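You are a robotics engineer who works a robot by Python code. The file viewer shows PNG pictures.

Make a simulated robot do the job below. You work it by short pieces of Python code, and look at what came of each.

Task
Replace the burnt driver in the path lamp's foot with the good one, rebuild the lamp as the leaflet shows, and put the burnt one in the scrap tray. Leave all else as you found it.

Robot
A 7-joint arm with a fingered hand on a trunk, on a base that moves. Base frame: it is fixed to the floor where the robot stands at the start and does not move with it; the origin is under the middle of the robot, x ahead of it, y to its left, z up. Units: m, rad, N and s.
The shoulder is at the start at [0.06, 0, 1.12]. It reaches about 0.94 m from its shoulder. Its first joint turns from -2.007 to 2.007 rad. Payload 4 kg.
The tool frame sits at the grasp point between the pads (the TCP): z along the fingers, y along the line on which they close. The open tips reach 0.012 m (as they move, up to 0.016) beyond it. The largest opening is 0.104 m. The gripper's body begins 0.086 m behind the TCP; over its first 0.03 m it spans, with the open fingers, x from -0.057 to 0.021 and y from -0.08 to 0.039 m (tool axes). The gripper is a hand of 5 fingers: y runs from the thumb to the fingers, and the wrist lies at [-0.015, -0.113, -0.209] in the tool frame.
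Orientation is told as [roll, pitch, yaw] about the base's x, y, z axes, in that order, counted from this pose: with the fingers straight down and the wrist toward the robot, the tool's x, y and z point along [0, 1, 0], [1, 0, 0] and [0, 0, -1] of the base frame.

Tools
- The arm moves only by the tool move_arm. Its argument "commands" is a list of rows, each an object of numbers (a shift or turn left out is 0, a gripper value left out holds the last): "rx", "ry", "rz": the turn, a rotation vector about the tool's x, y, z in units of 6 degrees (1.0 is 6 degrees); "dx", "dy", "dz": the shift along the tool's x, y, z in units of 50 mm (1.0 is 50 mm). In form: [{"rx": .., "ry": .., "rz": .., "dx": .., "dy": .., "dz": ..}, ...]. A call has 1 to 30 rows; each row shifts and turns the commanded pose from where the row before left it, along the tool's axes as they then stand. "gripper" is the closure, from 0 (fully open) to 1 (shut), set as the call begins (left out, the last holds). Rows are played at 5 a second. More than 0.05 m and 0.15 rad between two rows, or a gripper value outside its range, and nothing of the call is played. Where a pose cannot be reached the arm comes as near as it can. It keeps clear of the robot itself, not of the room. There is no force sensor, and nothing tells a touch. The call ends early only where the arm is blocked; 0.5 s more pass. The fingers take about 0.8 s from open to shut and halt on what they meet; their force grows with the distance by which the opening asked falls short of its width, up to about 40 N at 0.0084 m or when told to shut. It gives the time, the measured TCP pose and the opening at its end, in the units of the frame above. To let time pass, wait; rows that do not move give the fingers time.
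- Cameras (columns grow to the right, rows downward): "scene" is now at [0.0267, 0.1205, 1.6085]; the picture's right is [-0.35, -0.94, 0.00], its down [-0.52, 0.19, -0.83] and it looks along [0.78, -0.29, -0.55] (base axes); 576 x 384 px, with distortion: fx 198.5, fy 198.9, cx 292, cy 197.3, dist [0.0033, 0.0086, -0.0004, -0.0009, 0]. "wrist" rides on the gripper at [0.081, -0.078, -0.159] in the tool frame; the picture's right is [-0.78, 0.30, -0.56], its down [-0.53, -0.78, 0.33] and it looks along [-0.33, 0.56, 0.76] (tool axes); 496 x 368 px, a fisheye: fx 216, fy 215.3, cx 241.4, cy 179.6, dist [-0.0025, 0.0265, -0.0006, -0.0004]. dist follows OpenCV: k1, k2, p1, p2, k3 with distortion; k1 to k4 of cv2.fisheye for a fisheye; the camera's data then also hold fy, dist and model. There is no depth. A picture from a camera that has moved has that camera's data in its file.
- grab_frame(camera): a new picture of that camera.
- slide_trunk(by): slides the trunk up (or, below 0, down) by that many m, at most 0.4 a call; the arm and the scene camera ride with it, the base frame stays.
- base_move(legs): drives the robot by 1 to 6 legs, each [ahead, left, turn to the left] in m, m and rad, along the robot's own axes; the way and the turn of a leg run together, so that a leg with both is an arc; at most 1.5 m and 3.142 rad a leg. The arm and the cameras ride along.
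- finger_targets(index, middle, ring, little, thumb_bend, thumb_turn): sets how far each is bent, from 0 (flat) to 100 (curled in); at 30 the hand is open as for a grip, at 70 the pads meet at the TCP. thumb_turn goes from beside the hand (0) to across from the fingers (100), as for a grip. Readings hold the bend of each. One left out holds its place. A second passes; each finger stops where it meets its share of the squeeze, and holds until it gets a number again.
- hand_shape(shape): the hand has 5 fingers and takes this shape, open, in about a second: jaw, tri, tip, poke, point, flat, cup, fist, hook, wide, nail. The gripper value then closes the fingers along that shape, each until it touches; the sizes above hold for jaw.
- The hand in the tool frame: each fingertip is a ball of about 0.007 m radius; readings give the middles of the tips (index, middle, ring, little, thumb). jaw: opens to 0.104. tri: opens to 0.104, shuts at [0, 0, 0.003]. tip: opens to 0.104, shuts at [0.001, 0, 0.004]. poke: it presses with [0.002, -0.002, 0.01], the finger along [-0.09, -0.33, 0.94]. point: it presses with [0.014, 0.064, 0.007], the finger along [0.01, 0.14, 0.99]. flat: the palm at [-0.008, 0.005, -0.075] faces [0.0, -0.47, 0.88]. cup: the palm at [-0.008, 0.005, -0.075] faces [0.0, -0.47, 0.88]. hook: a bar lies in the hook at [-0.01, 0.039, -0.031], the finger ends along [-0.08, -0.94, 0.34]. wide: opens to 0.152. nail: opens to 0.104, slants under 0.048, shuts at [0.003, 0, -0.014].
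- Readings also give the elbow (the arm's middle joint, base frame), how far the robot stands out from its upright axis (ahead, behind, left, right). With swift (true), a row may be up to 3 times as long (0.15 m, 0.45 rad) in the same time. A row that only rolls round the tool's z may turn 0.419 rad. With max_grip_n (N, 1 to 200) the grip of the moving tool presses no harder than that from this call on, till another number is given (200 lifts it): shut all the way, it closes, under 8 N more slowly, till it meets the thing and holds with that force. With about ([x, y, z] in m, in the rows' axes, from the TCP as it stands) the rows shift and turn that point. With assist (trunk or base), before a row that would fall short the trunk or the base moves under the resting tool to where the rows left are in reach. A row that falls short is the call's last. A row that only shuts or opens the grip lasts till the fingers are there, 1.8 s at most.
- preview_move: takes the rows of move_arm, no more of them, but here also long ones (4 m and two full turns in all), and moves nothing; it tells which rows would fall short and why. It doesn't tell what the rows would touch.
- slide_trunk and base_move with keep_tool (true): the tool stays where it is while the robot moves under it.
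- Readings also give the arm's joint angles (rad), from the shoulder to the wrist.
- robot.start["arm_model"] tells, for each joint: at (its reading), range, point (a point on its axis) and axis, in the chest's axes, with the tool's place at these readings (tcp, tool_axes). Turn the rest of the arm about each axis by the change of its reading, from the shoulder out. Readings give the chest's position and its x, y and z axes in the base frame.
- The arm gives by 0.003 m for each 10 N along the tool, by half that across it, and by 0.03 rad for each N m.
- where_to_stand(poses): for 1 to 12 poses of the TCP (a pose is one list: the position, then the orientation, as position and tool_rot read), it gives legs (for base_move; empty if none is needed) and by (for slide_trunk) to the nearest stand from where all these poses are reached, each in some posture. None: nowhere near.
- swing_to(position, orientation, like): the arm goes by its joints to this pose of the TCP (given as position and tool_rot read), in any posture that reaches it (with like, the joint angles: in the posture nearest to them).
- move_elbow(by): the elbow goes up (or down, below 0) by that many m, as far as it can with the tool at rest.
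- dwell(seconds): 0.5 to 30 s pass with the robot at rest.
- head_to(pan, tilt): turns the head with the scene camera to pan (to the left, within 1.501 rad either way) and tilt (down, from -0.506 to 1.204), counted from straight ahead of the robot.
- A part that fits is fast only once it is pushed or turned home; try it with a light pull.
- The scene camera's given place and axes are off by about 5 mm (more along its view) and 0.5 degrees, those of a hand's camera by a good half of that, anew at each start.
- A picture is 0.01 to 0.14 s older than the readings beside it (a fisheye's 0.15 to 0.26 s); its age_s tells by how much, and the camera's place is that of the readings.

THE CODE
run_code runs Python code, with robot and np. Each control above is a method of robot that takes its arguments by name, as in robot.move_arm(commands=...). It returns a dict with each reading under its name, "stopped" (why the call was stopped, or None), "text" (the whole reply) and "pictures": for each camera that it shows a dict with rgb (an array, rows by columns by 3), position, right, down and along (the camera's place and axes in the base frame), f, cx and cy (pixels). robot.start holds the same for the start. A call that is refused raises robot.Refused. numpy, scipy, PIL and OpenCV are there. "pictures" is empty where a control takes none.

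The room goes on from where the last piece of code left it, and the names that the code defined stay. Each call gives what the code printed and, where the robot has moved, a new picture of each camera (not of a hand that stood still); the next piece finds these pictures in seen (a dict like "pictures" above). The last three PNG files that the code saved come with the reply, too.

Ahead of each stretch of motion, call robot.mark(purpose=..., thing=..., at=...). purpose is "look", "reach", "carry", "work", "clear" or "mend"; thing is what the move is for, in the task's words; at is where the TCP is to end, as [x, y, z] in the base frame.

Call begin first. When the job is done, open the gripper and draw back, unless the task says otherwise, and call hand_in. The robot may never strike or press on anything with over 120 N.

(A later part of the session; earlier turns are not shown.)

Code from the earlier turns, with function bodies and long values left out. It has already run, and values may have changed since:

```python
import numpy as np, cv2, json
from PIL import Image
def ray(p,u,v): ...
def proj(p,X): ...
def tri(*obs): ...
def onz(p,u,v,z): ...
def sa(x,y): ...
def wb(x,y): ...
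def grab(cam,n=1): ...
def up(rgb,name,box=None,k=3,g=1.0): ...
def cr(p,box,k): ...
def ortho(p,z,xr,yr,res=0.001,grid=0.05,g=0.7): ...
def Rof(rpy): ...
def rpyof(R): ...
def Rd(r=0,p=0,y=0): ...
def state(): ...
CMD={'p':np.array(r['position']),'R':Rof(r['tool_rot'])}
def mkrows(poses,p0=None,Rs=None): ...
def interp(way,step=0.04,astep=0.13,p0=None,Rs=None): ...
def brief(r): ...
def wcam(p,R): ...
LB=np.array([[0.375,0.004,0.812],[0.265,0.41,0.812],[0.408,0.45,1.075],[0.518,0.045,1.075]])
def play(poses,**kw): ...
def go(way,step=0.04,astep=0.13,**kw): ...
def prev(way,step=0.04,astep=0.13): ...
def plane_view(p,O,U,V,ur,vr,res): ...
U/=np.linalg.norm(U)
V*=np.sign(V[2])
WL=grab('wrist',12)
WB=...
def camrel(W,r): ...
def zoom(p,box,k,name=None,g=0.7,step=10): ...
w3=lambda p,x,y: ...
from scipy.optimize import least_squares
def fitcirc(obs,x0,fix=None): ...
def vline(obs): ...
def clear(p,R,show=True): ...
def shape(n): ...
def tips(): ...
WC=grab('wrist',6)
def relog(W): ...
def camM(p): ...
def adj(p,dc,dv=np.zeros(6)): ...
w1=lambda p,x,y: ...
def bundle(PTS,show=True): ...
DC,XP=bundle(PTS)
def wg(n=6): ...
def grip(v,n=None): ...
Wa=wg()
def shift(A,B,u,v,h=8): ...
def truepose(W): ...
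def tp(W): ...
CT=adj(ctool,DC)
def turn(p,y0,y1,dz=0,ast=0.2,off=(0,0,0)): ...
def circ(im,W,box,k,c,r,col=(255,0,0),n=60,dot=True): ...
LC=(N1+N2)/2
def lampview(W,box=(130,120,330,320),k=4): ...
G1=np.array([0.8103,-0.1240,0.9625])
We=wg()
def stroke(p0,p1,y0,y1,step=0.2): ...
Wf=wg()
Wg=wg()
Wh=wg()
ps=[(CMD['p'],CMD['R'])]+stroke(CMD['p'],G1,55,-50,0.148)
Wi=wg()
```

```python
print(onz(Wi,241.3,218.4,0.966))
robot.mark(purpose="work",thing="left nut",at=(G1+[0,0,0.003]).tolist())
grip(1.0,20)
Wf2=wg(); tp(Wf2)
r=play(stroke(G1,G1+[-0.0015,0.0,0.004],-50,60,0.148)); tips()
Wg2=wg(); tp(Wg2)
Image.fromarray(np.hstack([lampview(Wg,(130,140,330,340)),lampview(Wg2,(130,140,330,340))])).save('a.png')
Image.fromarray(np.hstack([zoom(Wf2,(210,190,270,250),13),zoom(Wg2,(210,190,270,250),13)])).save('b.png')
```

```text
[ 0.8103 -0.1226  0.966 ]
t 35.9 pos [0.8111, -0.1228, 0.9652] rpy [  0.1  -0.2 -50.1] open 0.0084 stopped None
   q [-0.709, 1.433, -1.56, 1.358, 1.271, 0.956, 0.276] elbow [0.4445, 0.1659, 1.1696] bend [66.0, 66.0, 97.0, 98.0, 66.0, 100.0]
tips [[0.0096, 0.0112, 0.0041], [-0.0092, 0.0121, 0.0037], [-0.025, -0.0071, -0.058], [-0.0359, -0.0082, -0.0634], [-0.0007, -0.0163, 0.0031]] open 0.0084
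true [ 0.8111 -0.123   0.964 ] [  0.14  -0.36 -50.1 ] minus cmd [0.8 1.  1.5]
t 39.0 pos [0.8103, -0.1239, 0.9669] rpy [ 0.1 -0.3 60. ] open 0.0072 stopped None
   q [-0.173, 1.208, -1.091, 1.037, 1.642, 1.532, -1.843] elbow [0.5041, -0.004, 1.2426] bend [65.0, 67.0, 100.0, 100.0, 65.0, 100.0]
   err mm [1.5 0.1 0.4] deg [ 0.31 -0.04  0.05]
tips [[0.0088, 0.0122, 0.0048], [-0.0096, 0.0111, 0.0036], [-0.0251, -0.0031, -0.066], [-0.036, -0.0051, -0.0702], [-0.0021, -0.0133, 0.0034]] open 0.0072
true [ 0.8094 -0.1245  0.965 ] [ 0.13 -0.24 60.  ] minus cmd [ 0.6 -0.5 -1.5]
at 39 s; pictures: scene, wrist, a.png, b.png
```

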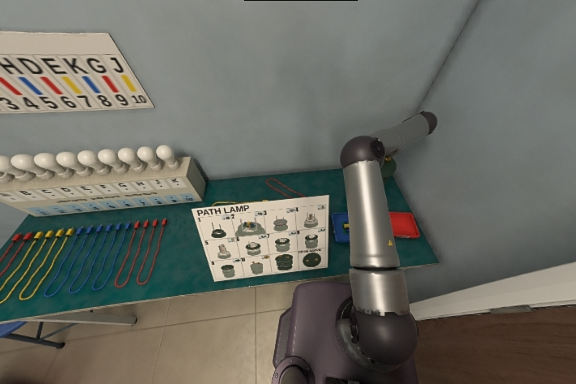

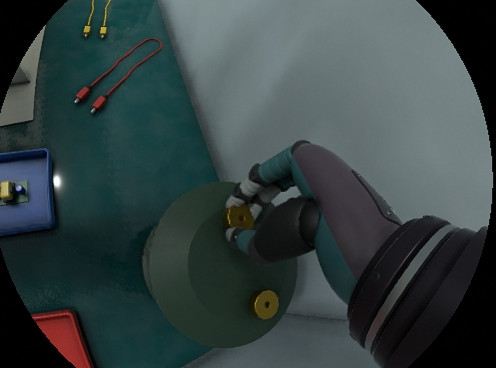

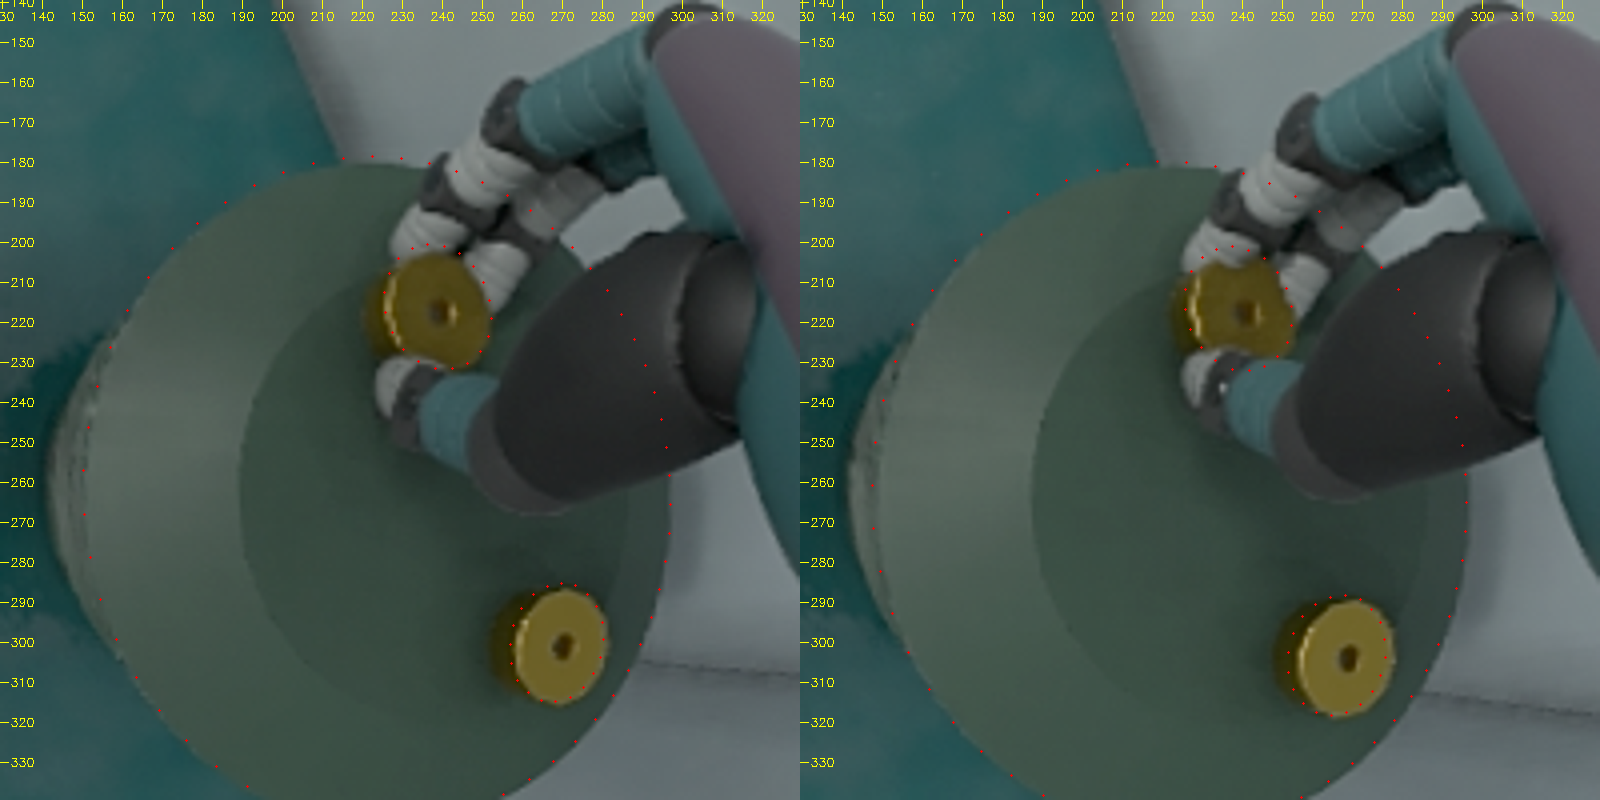

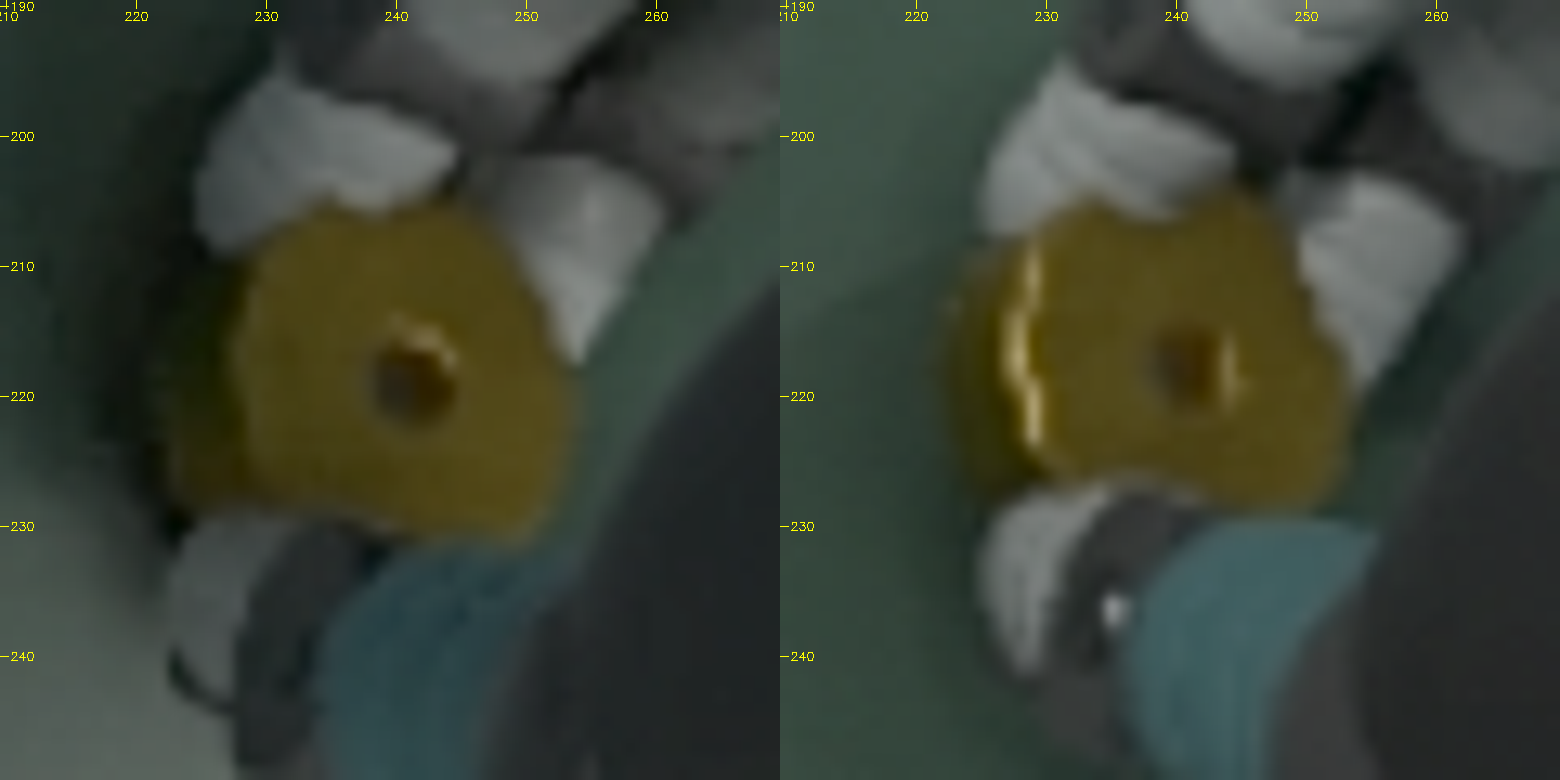

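```python
def reloc(A,B,feats,h=7,show=True):
    obs=[]
    for u,v,z in feats:
        X=onz(A,u,v,z); pu,pv=proj(B,X)[0]
        d,q=shift(A,B,u,v,h)
        if q<0.15: obs.append((X,np.array([u,v])+d))
    def res(x):
        c=adj(B,x); return np.concatenate([(proj(c,X)[0]-uv)/0.2 for X,uv in obs]+[x[:3]/0.004,x[3:]/0.02])
    so=least_squares(res,np.zeros(6),x_scale=0.001,loss='soft_l1')
    if show: print(len(obs),'dpos',(camM(B)@so.x[:3]*1000).round(1),'drot',np.degrees(camM(B)@so.x[3:]).round(2),'rms',np.sqrt(np.mean(so.fun[:-6]**2)).round(2))
    return adj(B,so.x)
fe=[(88,107,.805),(70,99,.805),(70,32,.805),(87,32,.805),(143,40,.802),(43,161,.815),(50,235,.815),(14,204,.815),(77,323,.815),(20,128,.801)]
Bh=reloc(Wg,Wh,fe)
for nm,u,v,z in [('nut',239,218,0.965),('nut2',270,301,0.965),('cap/wall',213,180,0.94),('cap top edge',190,260,0.952),('foot',142,260,0.803),('cap rim',245,345,0.94)]:
    X=onz(Wg,u,v,z); print(nm,shift(Wg,Wh,u,v,6 if nm=='nut' else 10),'if static',(proj(Bh,X)[0]-[u,v]).round(2))
def edgepts(W,c,r,n=72,w=3.0,ch=None,minc=2.0):
    img=W['rgb'].astype(np.float32); img=cv2.GaussianBlur(img,(0,0),0.6)
    th=np.linspace(0,2*np.pi,n,endpoint=False)
    P=lambda rr:proj(W,np.stack([c[0]+rr*np.cos(th),c[1]+rr*np.sin(th),np.full(n,c[2])],1))
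    a=P(r); th=th+0.01; t=P(r)-a; th-=0.01; t/=np.linalg.norm(t,axis=1)[:,None]; nn=np.stack([t[:,1],-t[:,0]],1)
    s=np.arange(-w,w+.01,0.1); out=[]
    for i in range(n):
        pts=(a[i]+s[:,None]*nn[i]).astype(np.float32)
        if pts.min()<2 or pts[:,0].max()>493 or pts[:,1].max()>365: continue
        pr=cv2.remap(img,pts[:,0][None],pts[:,1][None],cv2.INTER_CUBIC)[0]
        g=np.linalg.norm(pr[10:]-pr[:-10],axis=1); j=g.argmax()
        if g[j]>minc and 0<j<len(g)-1:
            wgt=np.clip(g-0.7*g[j],0,None); wgt[np.abs(np.arange(len(g))-j)>10]=0; jj=(wgt*np.arange(len(g))).sum()/wgt.sum()
            out.append(a[i]+(s[5]+0.1*jj)*nn[i])
    return np.array(out)
Image.fromarray(np.hstack([zoom(W,(175,190,275,290),5.3) for W in (Wg,Wh,Wg2)])).save('a.png')
```

```text
10 dpos [ 0.4 -2.6 -0.5] drot [ 0.02 -0.1   1.18] rms 0.37
nut (array([-0.11,  0.01]), 0.006) if static [-0.3   0.25]
nut2 (array([-1.17,  0.86]), 0.018) if static [-1.6   0.87]
cap/wall (array([0.44, 0.19]), 0.006) if static [0.35 0.26]
cap top edge (array([-0.93,  1.34]), 0.004) if static [-0.92 -0.86]
foot (array([-0.41, -2.56]), 0.02) if static [-0.81 -0.55]
cap rim (array([1.06, 0.02]), 0.003) if static [-2.33  0.82]
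at 39 s; pictures: a.png
```

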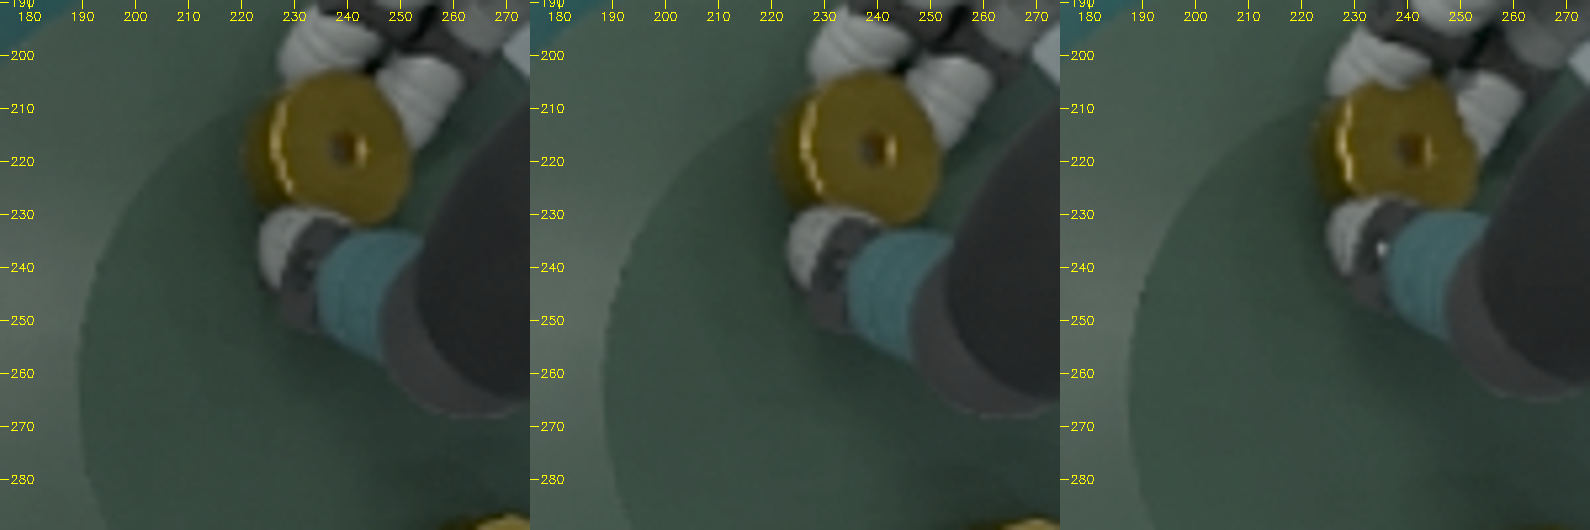

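```python
def circres(W,c,r,pts):
    out=[]
    th=np.linspace(0,2*np.pi,361); uv=proj(W,np.stack([c[0]+r*np.cos(th),c[1]+r*np.sin(th),np.full_like(th,c[2])],1))
    d=pts[:,None,:]-uv[None,:-1,:]; j=np.argmin((d**2).sum(2),1); t=uv[j+1]-uv[j]; t/=np.linalg.norm(t,axis=1)[:,None]
    e=pts-uv[j]; return e[:,0]*t[:,1]-e[:,1]*t[:,0]
def fitnuts(W,show=None,r1=0.0138):
    rimp=edgepts(W,(LC[0],LC[1],0.9395),0.086,120,3.5); topp=edgepts(W,(LC[0],LC[1],0.9525),0.0584,90,3.5,minc=1.2)
    def f(x): return np.concatenate([circres(W,(x[0],x[1],x[2]),0.086,rimp),circres(W,(x[0],x[1],x[2]+0.013),x[3],topp)])
    so=least_squares(f,[LC[0],LC[1],0.9395,0.0584],x_scale=0.001,loss='cauchy',f_scale=0.3)
    print('cap',so.x.round(4),'inl',(np.abs(so.fun)<0.5).sum(),'/',len(so.fun))
    return so.x
def yellowc(W,u,v,rad=5):
    # centre of dark bore
    g=cv2.cvtColor(W['rgb'],cv2.COLOR_RGB2GRAY).astype(np.float32); return None
for nm,W,b1,b2 in [('WB',adj(WB,DC),(191.3,140.9),(238.7,167.4)),('WC',adj(WC,DC),(218.7,227.0),None),('Wa',Wa,(237.8,219.3),None),('We',We,(238.9,219.3),None),('Wf',Wf,(240,217.9),None),('Wh',Wh,(239.2,218),(268.9,301.9)),('Wg',Wg,(239.3,218),(270.1,301)),('Wi',Wi,(241.3,218.3),None),('Wf2',Wf2,(241,218.9),None),('Wg2',Wg2,(240.6,217.6),(266.5,304))]:
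    x=fitnuts(W); a=onz(W,*b1,x[2]+0.026); print(nm,'nut1 rel cap',((a-x[:3])*1000).round(1)[:2], None if b2 is None else ((onz(W,*b2,x[2]+0.026)-x[:3])*1000).round(1)[:2])
```

```text
cap [ 0.8176 -0.1645  0.9386  0.0559] inl 139 / 187
WB nut1 rel cap [-5.4 41.6] [  8.1 -41.5]
cap [ 0.8166 -0.163   0.9399  0.0568] inl 87 / 152
WC nut1 rel cap [-6.7 41.3] None
cap [ 0.816  -0.1635  0.9405  0.0574] inl 99 / 175
Wa nut1 rel cap [-6.5 41.6] None
cap [ 0.8147 -0.1638  0.9392  0.0573] inl 74 / 150
We nut1 rel cap [-6.6 41.5] None
cap [ 0.8154 -0.164   0.9408  0.0575] inl 87 / 151
Wf nut1 rel cap [-6.7 41.1] None
cap [ 0.8161 -0.1656  0.9401  0.0566] inl 110 / 156
Wh nut1 rel cap [-6.5 41.4] [  6.9 -41.4]
cap [ 0.8171 -0.1657  0.9392  0.0566] inl 98 / 157
Wg nut1 rel cap [-7.2 41.2] [  7.9 -41.3]
cap [ 0.8166 -0.1636  0.9404  0.0569] inl 79 / 159
Wi nut1 rel cap [-6.2 41.2] None
cap [ 0.817  -0.1639  0.9408  0.0575] inl 76 / 157
Wf2 nut1 rel cap [-6.9 40.9] None
cap [ 0.818  -0.1656  0.9397  0.0563] inl 95 / 149
Wg2 nut1 rel cap [-6.9 41.7] [  8.3 -41.3]
at 39 s; pictures: none, as the robot has not moved
```

```python
def hold(n=2): return [(CMD['p'].copy(),CMD['R'])]*n
def gos(way,step=0.04,astep=0.13,n=2,**kw):
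    ps=interp(way,step,astep); return play(ps+[ps[-1]]*n,**kw)
robot.mark(purpose="work",thing="left nut",at=(CMD['p']+[0,0,0.005]).tolist())
r=gos([(CMD['p']+[0,0,0.005],None,0.0025)]); tips()
Wj=wg(); tp(Wj); x=fitnuts(Wj); print(((onz(Wj,240.6,217.6,x[2]+0.026)-x[:3])*1000).round(1))
Image.fromarray(np.hstack([lampview(Wg2,(130,140,330,340)),lampview(Wj,(130,140,330,340))])).save('a.png')
Image.fromarray(np.hstack([zoom(Wg2,(210,190,270,250),13),zoom(Wj,(210,190,270,250),13)])).save('b.png')
```

```text
t 39.9 pos [0.8104, -0.1231, 0.9662] rpy [ 0.2 -0.1 60.1] open 0.0068 stopped None
   q [-0.173, 1.204, -1.089, 1.037, 1.637, 1.536, -1.841] elbow [0.5035, -0.0026, 1.2429] bend [65.0, 67.0, 100.0, 100.0, 66.0, 100.0]
   err mm [ 1.6  0.9 -5.3] deg [0.19 0.09 0.1 ]
tips [[0.0079, 0.0121, 0.0047], [-0.0111, 0.0105, 0.0041], [-0.0251, -0.0031, -0.066], [-0.036, -0.0051, -0.0702], [-0.0021, -0.0133, 0.0034]] open 0.0068
true [ 0.8097 -0.1246  0.9657] [ 0.29 -0.14 60.02] minus cmd [ 0.9 -0.6 -5.8]
cap [ 0.8173 -0.166   0.9401  0.0564] inl 101 / 149
[-5.8 42.1 26. ]
at 40 s; pictures: scene, wrist, a.png, b.png
```

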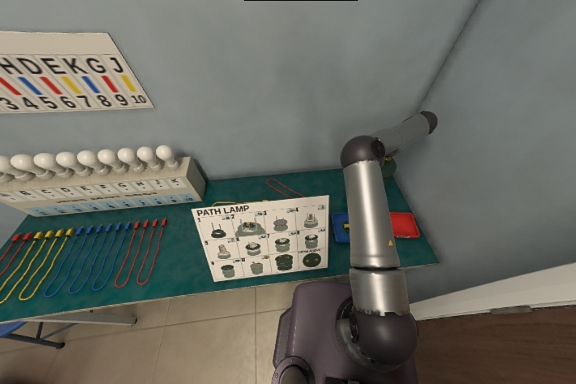

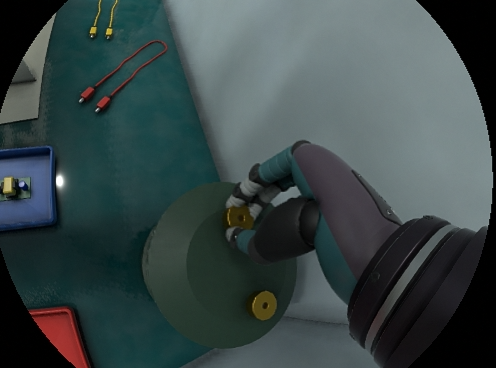

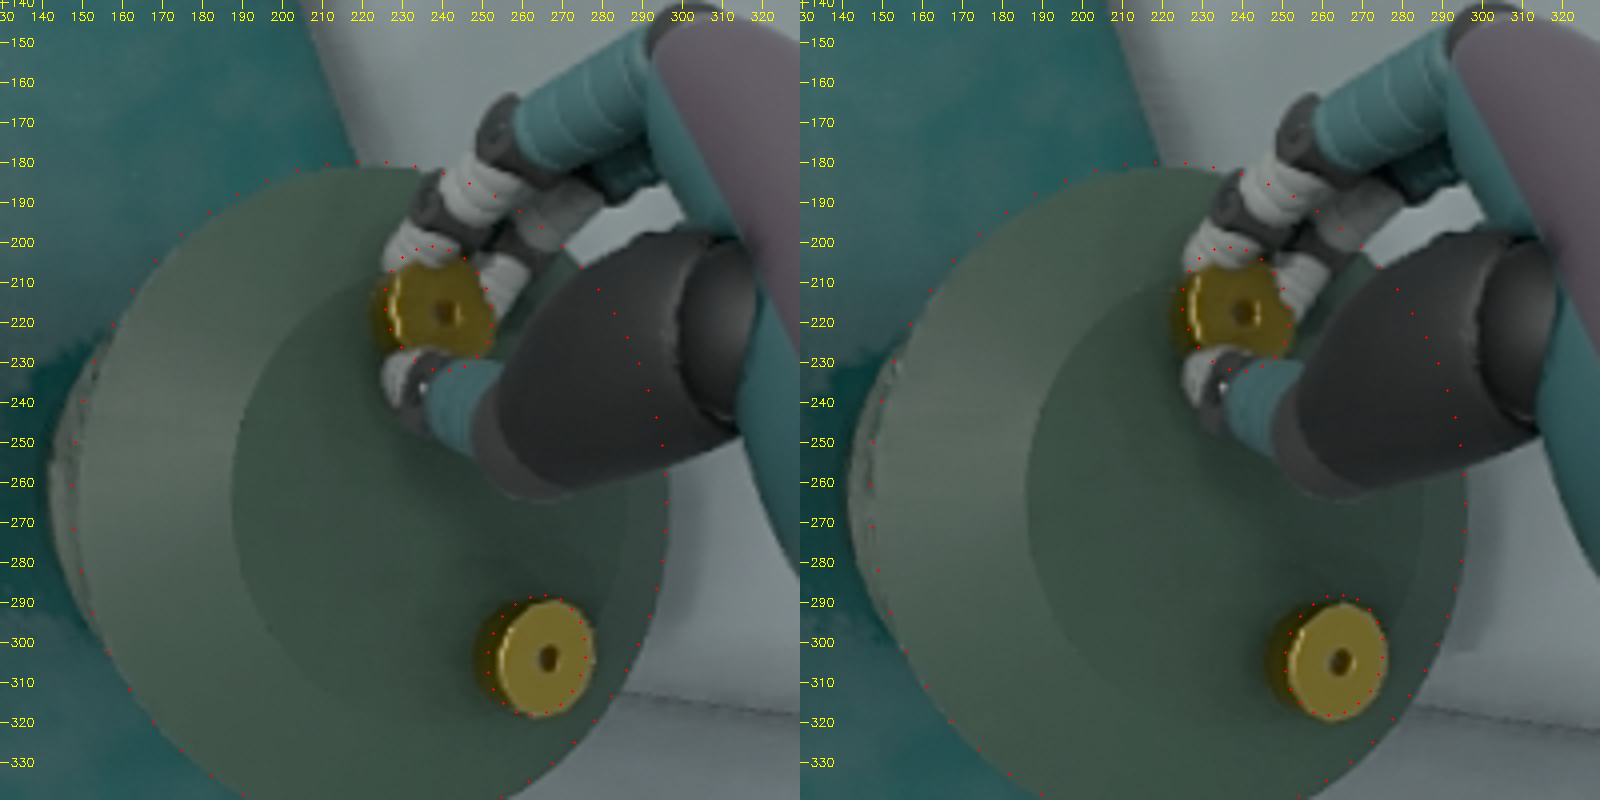

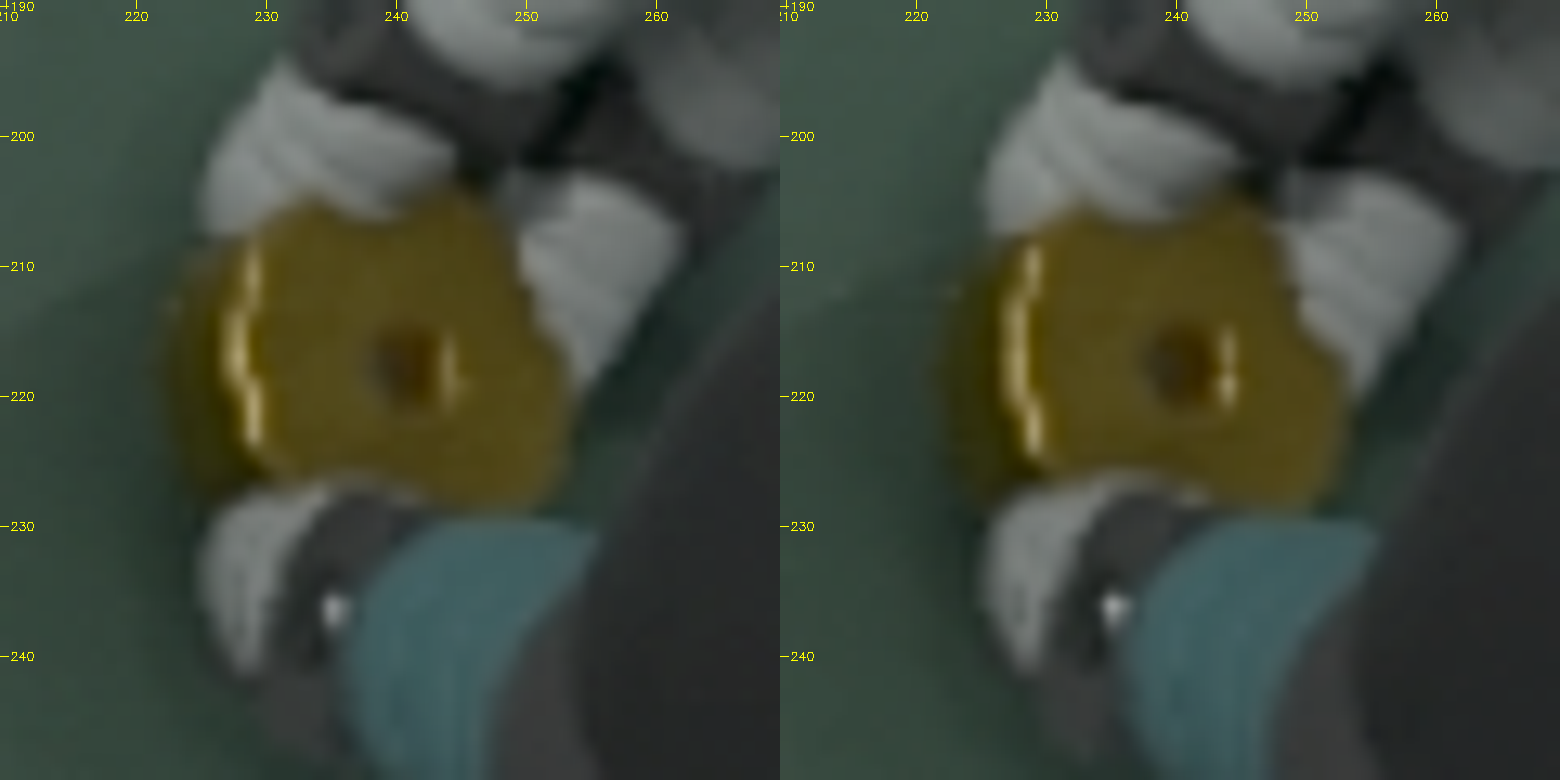

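```python
def borepx(W,u,v):
    # nut top centre by fitting its outline is unreliable when gripped; use the dark bore + highlight blob
    a=W['rgb'].astype(float); g=a[...,0]+a[...,1]
    uu,vv=np.meshgrid(np.arange(a.shape[1]),np.arange(a.shape[0]))
    for i in range(3):
        m=np.hypot(uu-u,vv-v)<5; ring=(np.hypot(uu-u,vv-v)>6)&(np.hypot(uu-u,vv-v)<8)
        w=np.clip(np.median(g[ring])*0.9-g,0,None)*m; u,v=(w*uu).sum()/w.sum(),(w*vv).sum()/w.sum()
    return round(u,2),round(v,2)
robot.mark(purpose="work",thing="left nut",at=G1.tolist())
r=go([(G1+[-0.0015,0,0.002],None,0.005)])
ps=[(CMD['p'],CMD['R'])]+stroke(CMD['p'],G1+[0,0,0.001],60,-50,0.148)
r=play(ps,gripper=0.55)
grip(1.0,12)
Wf3=wg(); tp(Wf3); x=fitnuts(Wf3); b=borepx(Wf3,240,218); print(b,((onz(Wf3,*b,x[2]+0.026)-x[:3])*1000).round(1))
for W in (Wa,Wf,Wf2):
    x=fitnuts(W); b=borepx(W,240,218); print(b,((onz(W,*b,x[2]+0.026)-x[:3])*1000).round(1))
ps=stroke(CMD['p'],G1+[-0.0015,0.0,0.005],-50,60,0.148)
r=play(ps+[ps[-1]]*2); tips()
Wg3=wg(); tp(Wg3); x=fitnuts(Wg3); b=borepx(Wg3,240,218); print(b,((onz(Wg3,*b,x[2]+0.026)-x[:3])*1000).round(1))
Image.fromarray(np.hstack([lampview(Wj,(130,140,330,340)),lampview(Wg3,(130,140,330,340))])).save('a.png')
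Image.fromarray(np.hstack([zoom(Wf3,(210,190,270,250),13),zoom(Wg3,(210,190,270,250),13)])).save('b.png')
```

```text
t 40.6 pos [0.8101, -0.1221, 0.9654] rpy [ 0.2 -0.3 60.1] open 0.0067 stopped None
   q [-0.171, 1.204, -1.084, 1.038, 1.639, 1.532, -1.847] elbow [0.5033, -0.0015, 1.2429] bend [65.0, 67.0, 100.0, 100.0, 66.0, 100.0]
   err mm [1.3 1.9 0.9] deg [ 0.38 -0.02  0.1 ]
t 44.8 pos [0.8113, -0.1232, 0.9637] rpy [  0.2  -0.2 -50. ] open 0.0473 stopped None
   q [-0.707, 1.412, -1.539, 1.356, 1.244, 0.942, 0.281] elbow [0.4452, 0.1638, 1.1713] bend [52.0, 52.0, 95.0, 96.0, 51.0, 100.0]
   err mm [1.  0.8 0.2] deg [-0.06 -0.28  0.04]
t 46.9 pos [0.8112, -0.1235, 0.9639] rpy [  0.2  -0.3 -50. ] open 0.0194 stopped None
   q [-0.709, 1.412, -1.539, 1.358, 1.244, 0.941, 0.279] elbow [0.4452, 0.1638, 1.1713] bend [63.0, 63.0, 99.0, 100.0, 61.0, 100.0]
tips [[0.0089, 0.0146, 0.0036], [-0.0075, 0.0158, 0.0041], [-0.0248, -0.0064, -0.0611], [-0.0361, -0.0079, -0.0673], [-0.001, -0.0188, 0.003]] open 0.0194
true [ 0.8112 -0.1234  0.9631] [  0.14  -0.29 -49.99] minus cmd [ 0.9  0.6 -0.4]
cap [ 0.817  -0.1648  0.9402  0.0581] inl 81 / 158
(np.float64(241.62), np.float64(219.04)) [-7.2 40.9 26. ]
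cap [ 0.816  -0.1635  0.9405  0.0574] inl 99 / 175
(np.float64(238.08), np.float64(219.52)) [-6.7 41.3 26. ]
cap [ 0.8154 -0.164   0.9408  0.0575] inl 87 / 151
(np.float64(240.17), np.float64(218.17)) [-7. 41. 26.]
cap [ 0.817  -0.1639  0.9408  0.0575] inl 76 / 157
(np.float64(241.08), np.float64(219.31)) [-7.3 41.  26. ]
t 50.0 pos [0.8094, -0.1221, 0.965] rpy [-0.3 -0.1 60.2] open 0.0184 stopped None
   q [-0.173, 1.194, -1.068, 1.047, 1.621, 1.515, -1.852] elbow [0.5031, -0.0058, 1.2492] bend [63.0, 63.0, 100.0, 100.0, 62.0, 100.0]
   err mm [ 0.6  1.9 -2.5] deg [-0.12 -0.33  0.16]
tips [[0.0089, 0.0146, 0.0036], [-0.0092, 0.0149, 0.0049], [-0.0249, -0.0036, -0.0661], [-0.037, -0.0053, -0.0707], [-0.001, -0.0188, 0.003]] open 0.0184
true [ 0.8094 -0.1226  0.9645] [-2.700e-01 -2.000e-02  6.017e+01] minus cmd [ 0.6  1.4 -3. ]
cap [ 0.818  -0.1648  0.9399  0.0561] inl 87 / 145
(np.float64(241.0), np.float64(218.68)) [-7.2 41.7 26. ]
at 50 s; pictures: scene, wrist, a.png, b.png
```

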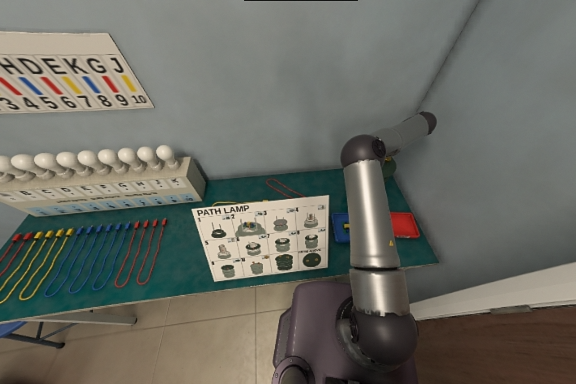

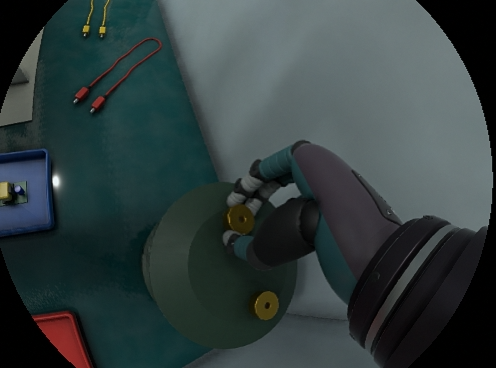

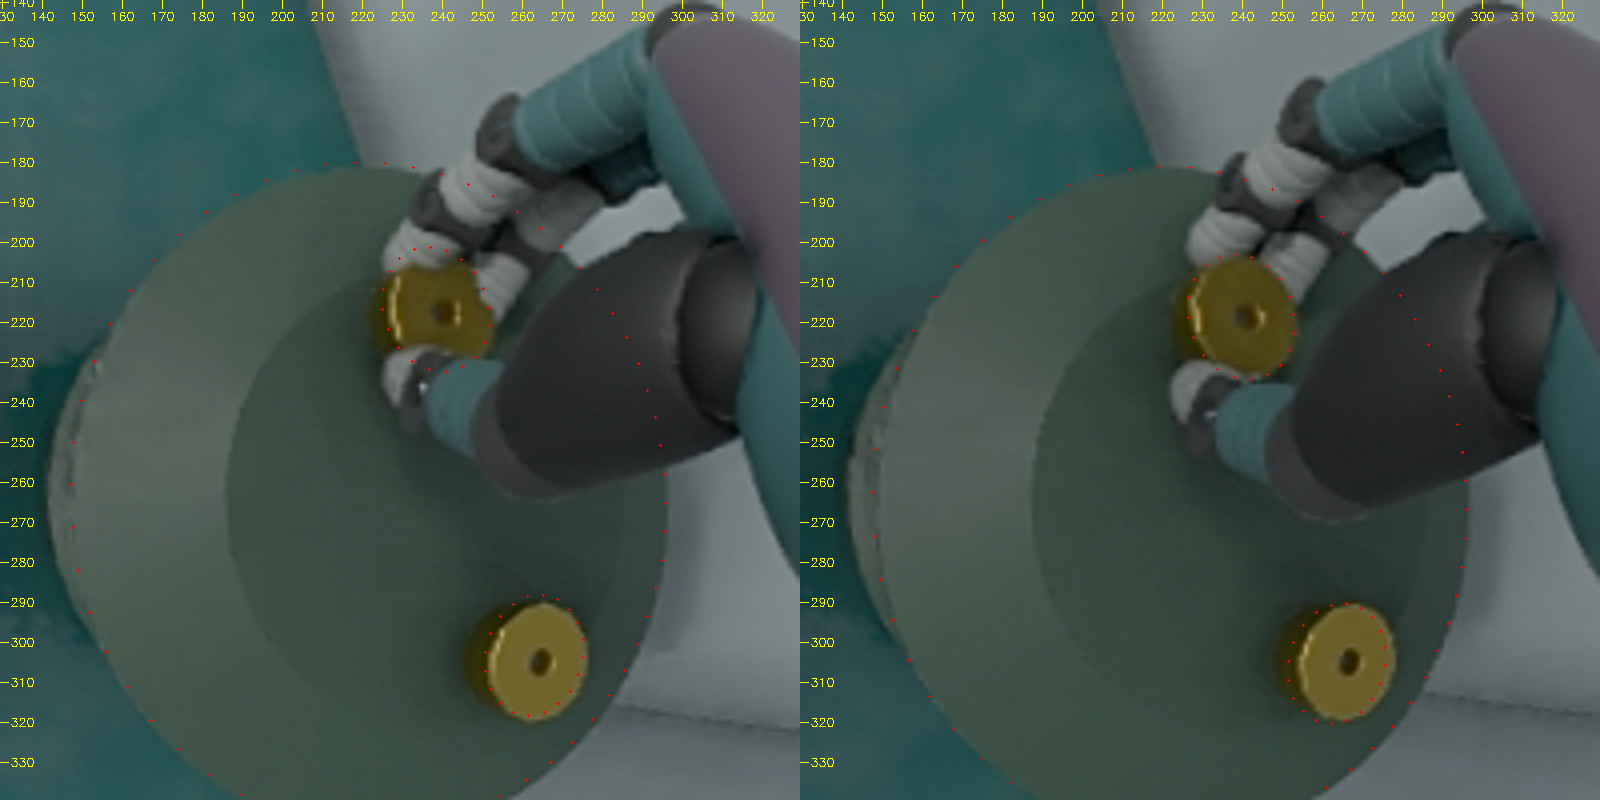

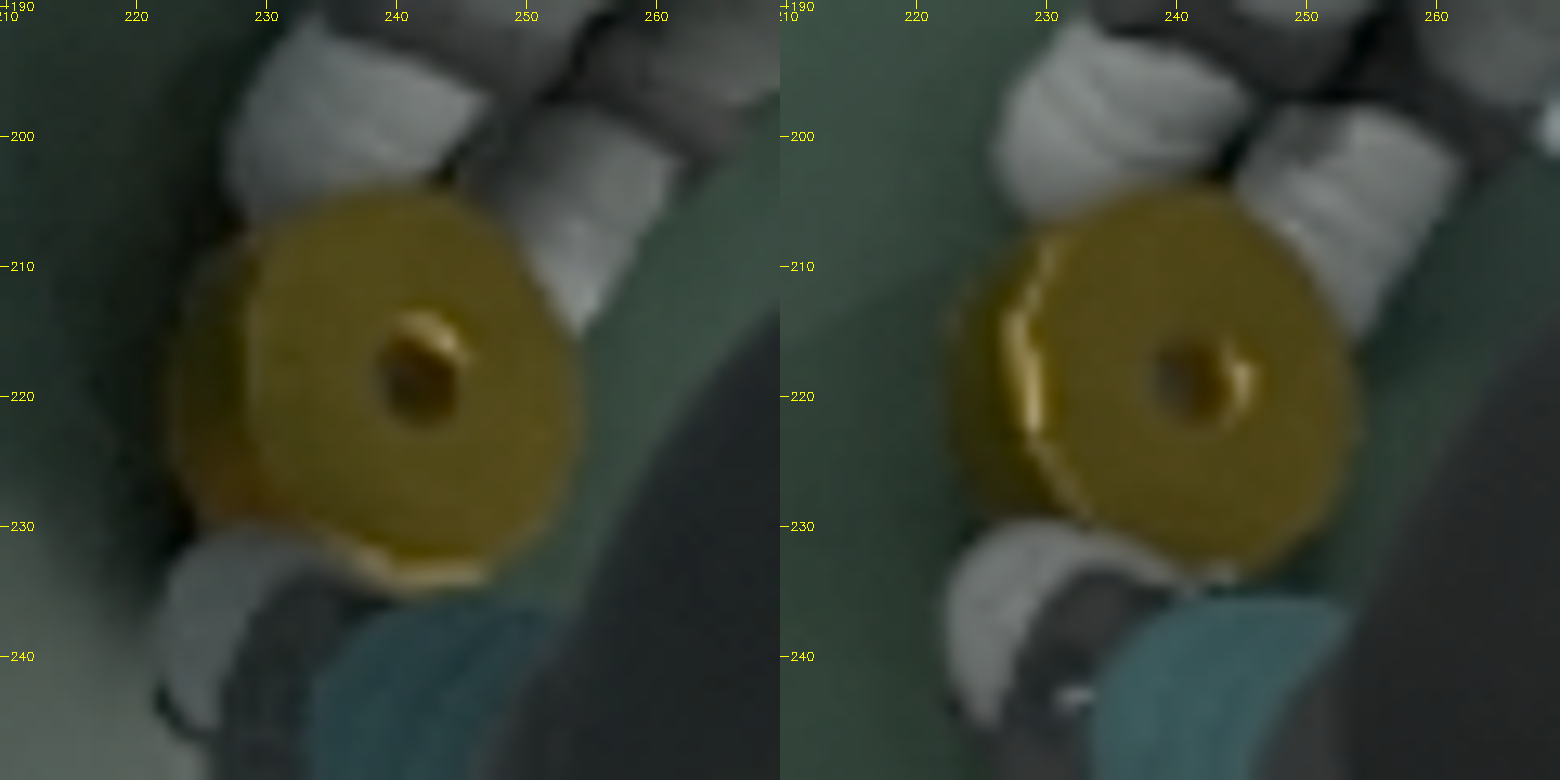

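```python
robot.mark(purpose="work",thing="left nut",at=(CMD['p']+[0,0,0.008]).tolist())
r=gos([(CMD['p']+[0.0005,0,0.008],None,0.002)],gripper=1.0,max_grip_n=25); tips()
Wk=wg(); tp(Wk); x=fitnuts(Wk); b=borepx(Wk,240,218); print(b,((onz(Wk,*b,x[2]+0.026)-x[:3])*1000).round(1))
Image.fromarray(np.hstack([lampview(Wg3,(130,140,330,340)),lampview(Wk,(130,140,330,340))])).save('a.png')
Image.fromarray(np.hstack([zoom(Wg3,(210,190,270,250),13),zoom(Wk,(210,190,270,250),13)])).save('b.png')
```

```text
t 51.8 pos [0.8112, -0.123, 0.97] rpy [-0.2  0.1 60. ] open 0.0148 stopped None
   q [-0.169, 1.187, -1.068, 1.038, 1.613, 1.52, -1.841] elbow [0.4992, -0.007, 1.2491] bend [63.0, 63.0, 100.0, 100.0, 61.0, 100.0]
   err mm [ 1.9  1.  -5.5] deg [-0.14 -0.12  0.05]
tips [[0.0101, 0.0147, 0.0048], [-0.0091, 0.0157, 0.0041], [-0.0249, -0.0036, -0.0661], [-0.037, -0.006, -0.0708], [0.0004, -0.0184, 0.003]] open 0.0148
true [ 0.8082 -0.1228  0.9689] [-8.000e-02  4.000e-02  6.004e+01] minus cmd [-1.1  1.2 -6.6]
cap [ 0.8158 -0.1648  0.9401  0.0564] inl 109 / 159
(np.float64(238.48), np.float64(218.8)) [-6.  42.2 26. ]
at 52 s; pictures: scene, wrist, a.png, b.png
```

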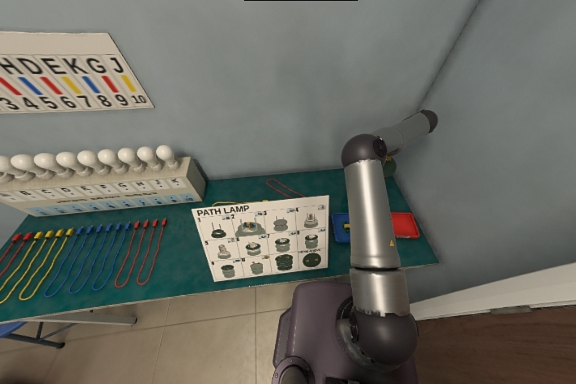

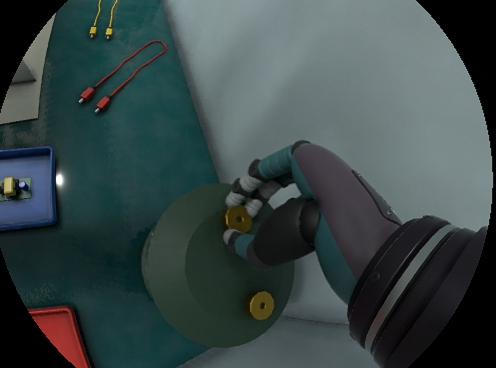

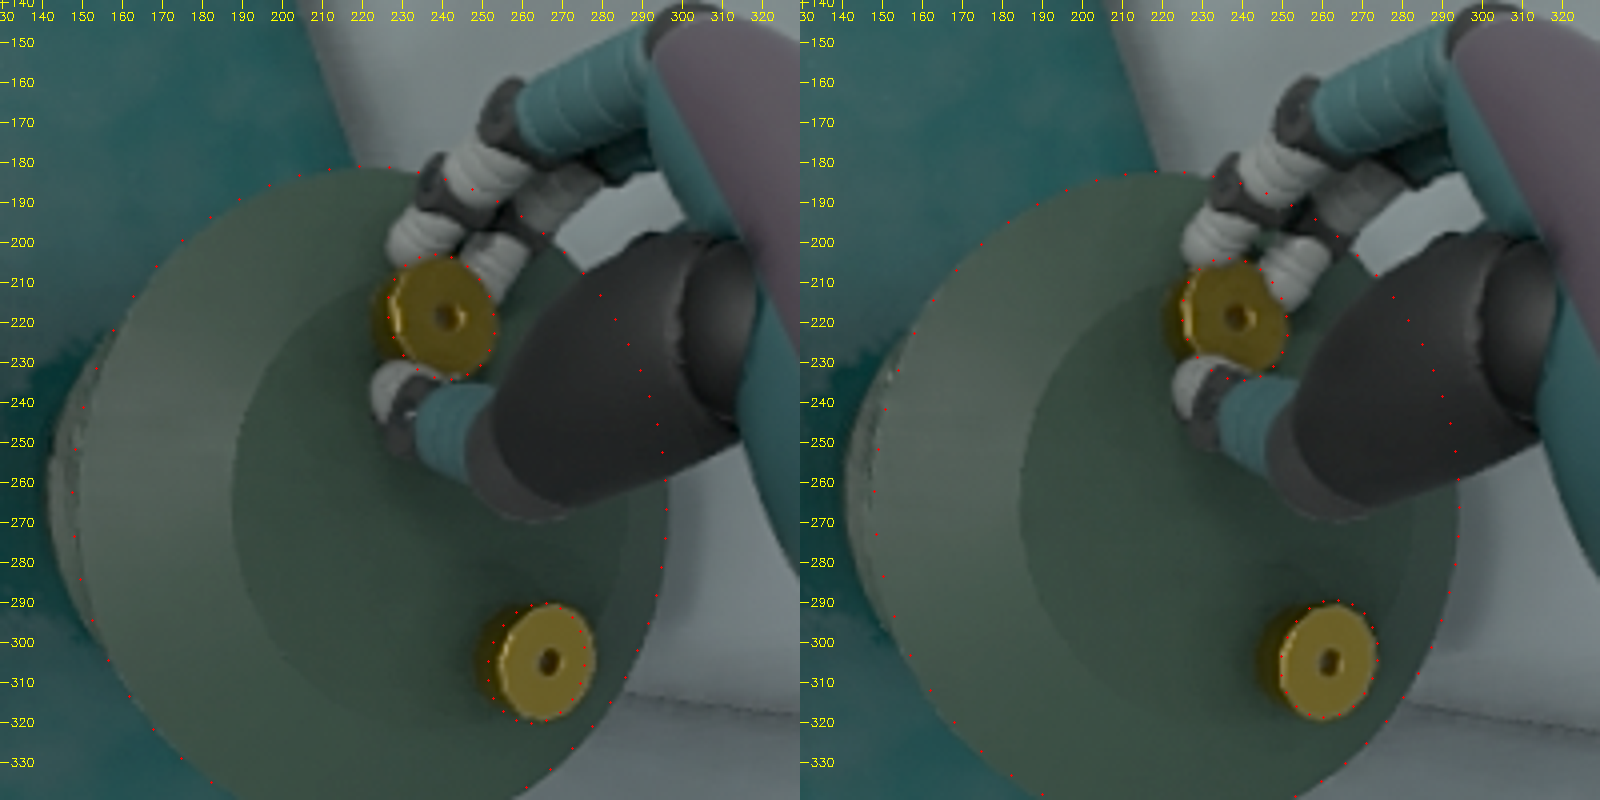

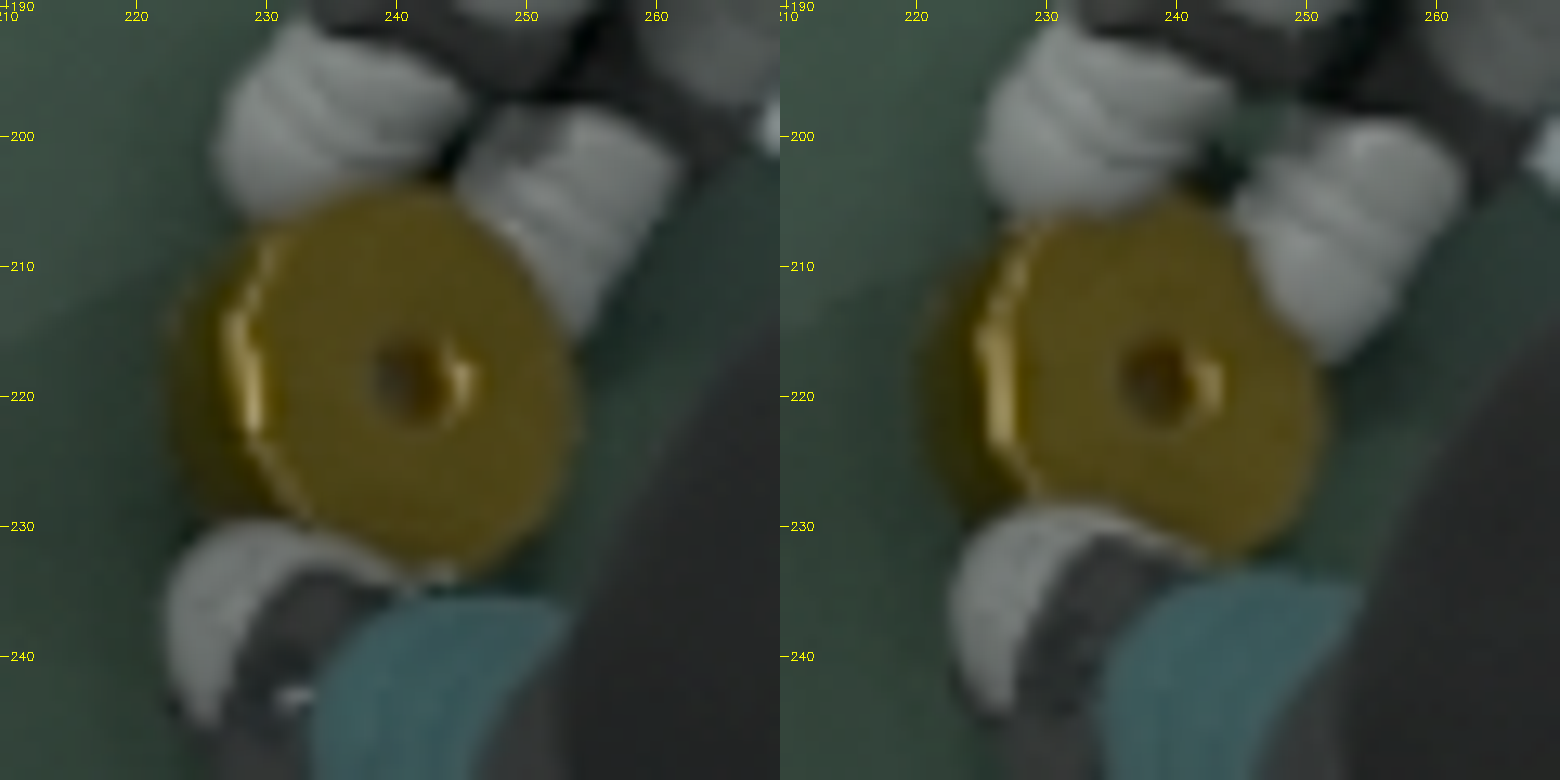

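```python
robot.mark(purpose="work",thing="left nut",at=(CMD['p']+[0,0,0.005]).tolist())
r=gos([(CMD['p']+[0.0005,0,0.005],None,0.00125)],gripper=1.0,max_grip_n=30); tips()
Wl=wg(); tp(Wl); x=fitnuts(Wl); b=borepx(Wl,238,218); print(b,((onz(Wl,*b,x[2]+0.026)-x[:3])*1000).round(1))
Image.fromarray(np.hstack([lampview(Wk,(130,140,330,340)),lampview(Wl,(130,140,330,340))])).save('a.png')
Image.fromarray(np.hstack([zoom(Wk,(210,190,270,250),13),zoom(Wl,(210,190,270,250),13)])).save('b.png')
```

```text
t 53.8 pos [0.8088, -0.1243, 0.98] rpy [-0.2  0.  60. ] open 0.0 stopped None
   q [-0.166, 1.175, -1.072, 1.028, 1.602, 1.531, -1.826] elbow [0.5001, -0.0059, 1.2516] bend [71.0, 75.0, 99.0, 100.0, 78.0, 100.0]
   err mm [-1.  -0.3 -0.5] deg [-0.09 -0.15  0.05]
tips [[0.0098, 0.0012, 0.0029], [-0.01, -0.0071, -0.0022], [-0.0255, -0.0068, -0.0611], [-0.0362, -0.0084, -0.068], [0.0006, 0.0117, -0.0047]] open 0.0
true [ 0.8078 -0.1235  0.9809] [-0.21  0.06 60.  ] minus cmd [-2.   0.5  0.4]
cap [ 0.8158 -0.1647  0.9408  0.0562] inl 118 / 175
(np.float64(240.71), np.float64(218.75)) [ 4.  43.3 26. ]
at 54 s; pictures: scene, wrist, a.png, b.png
```

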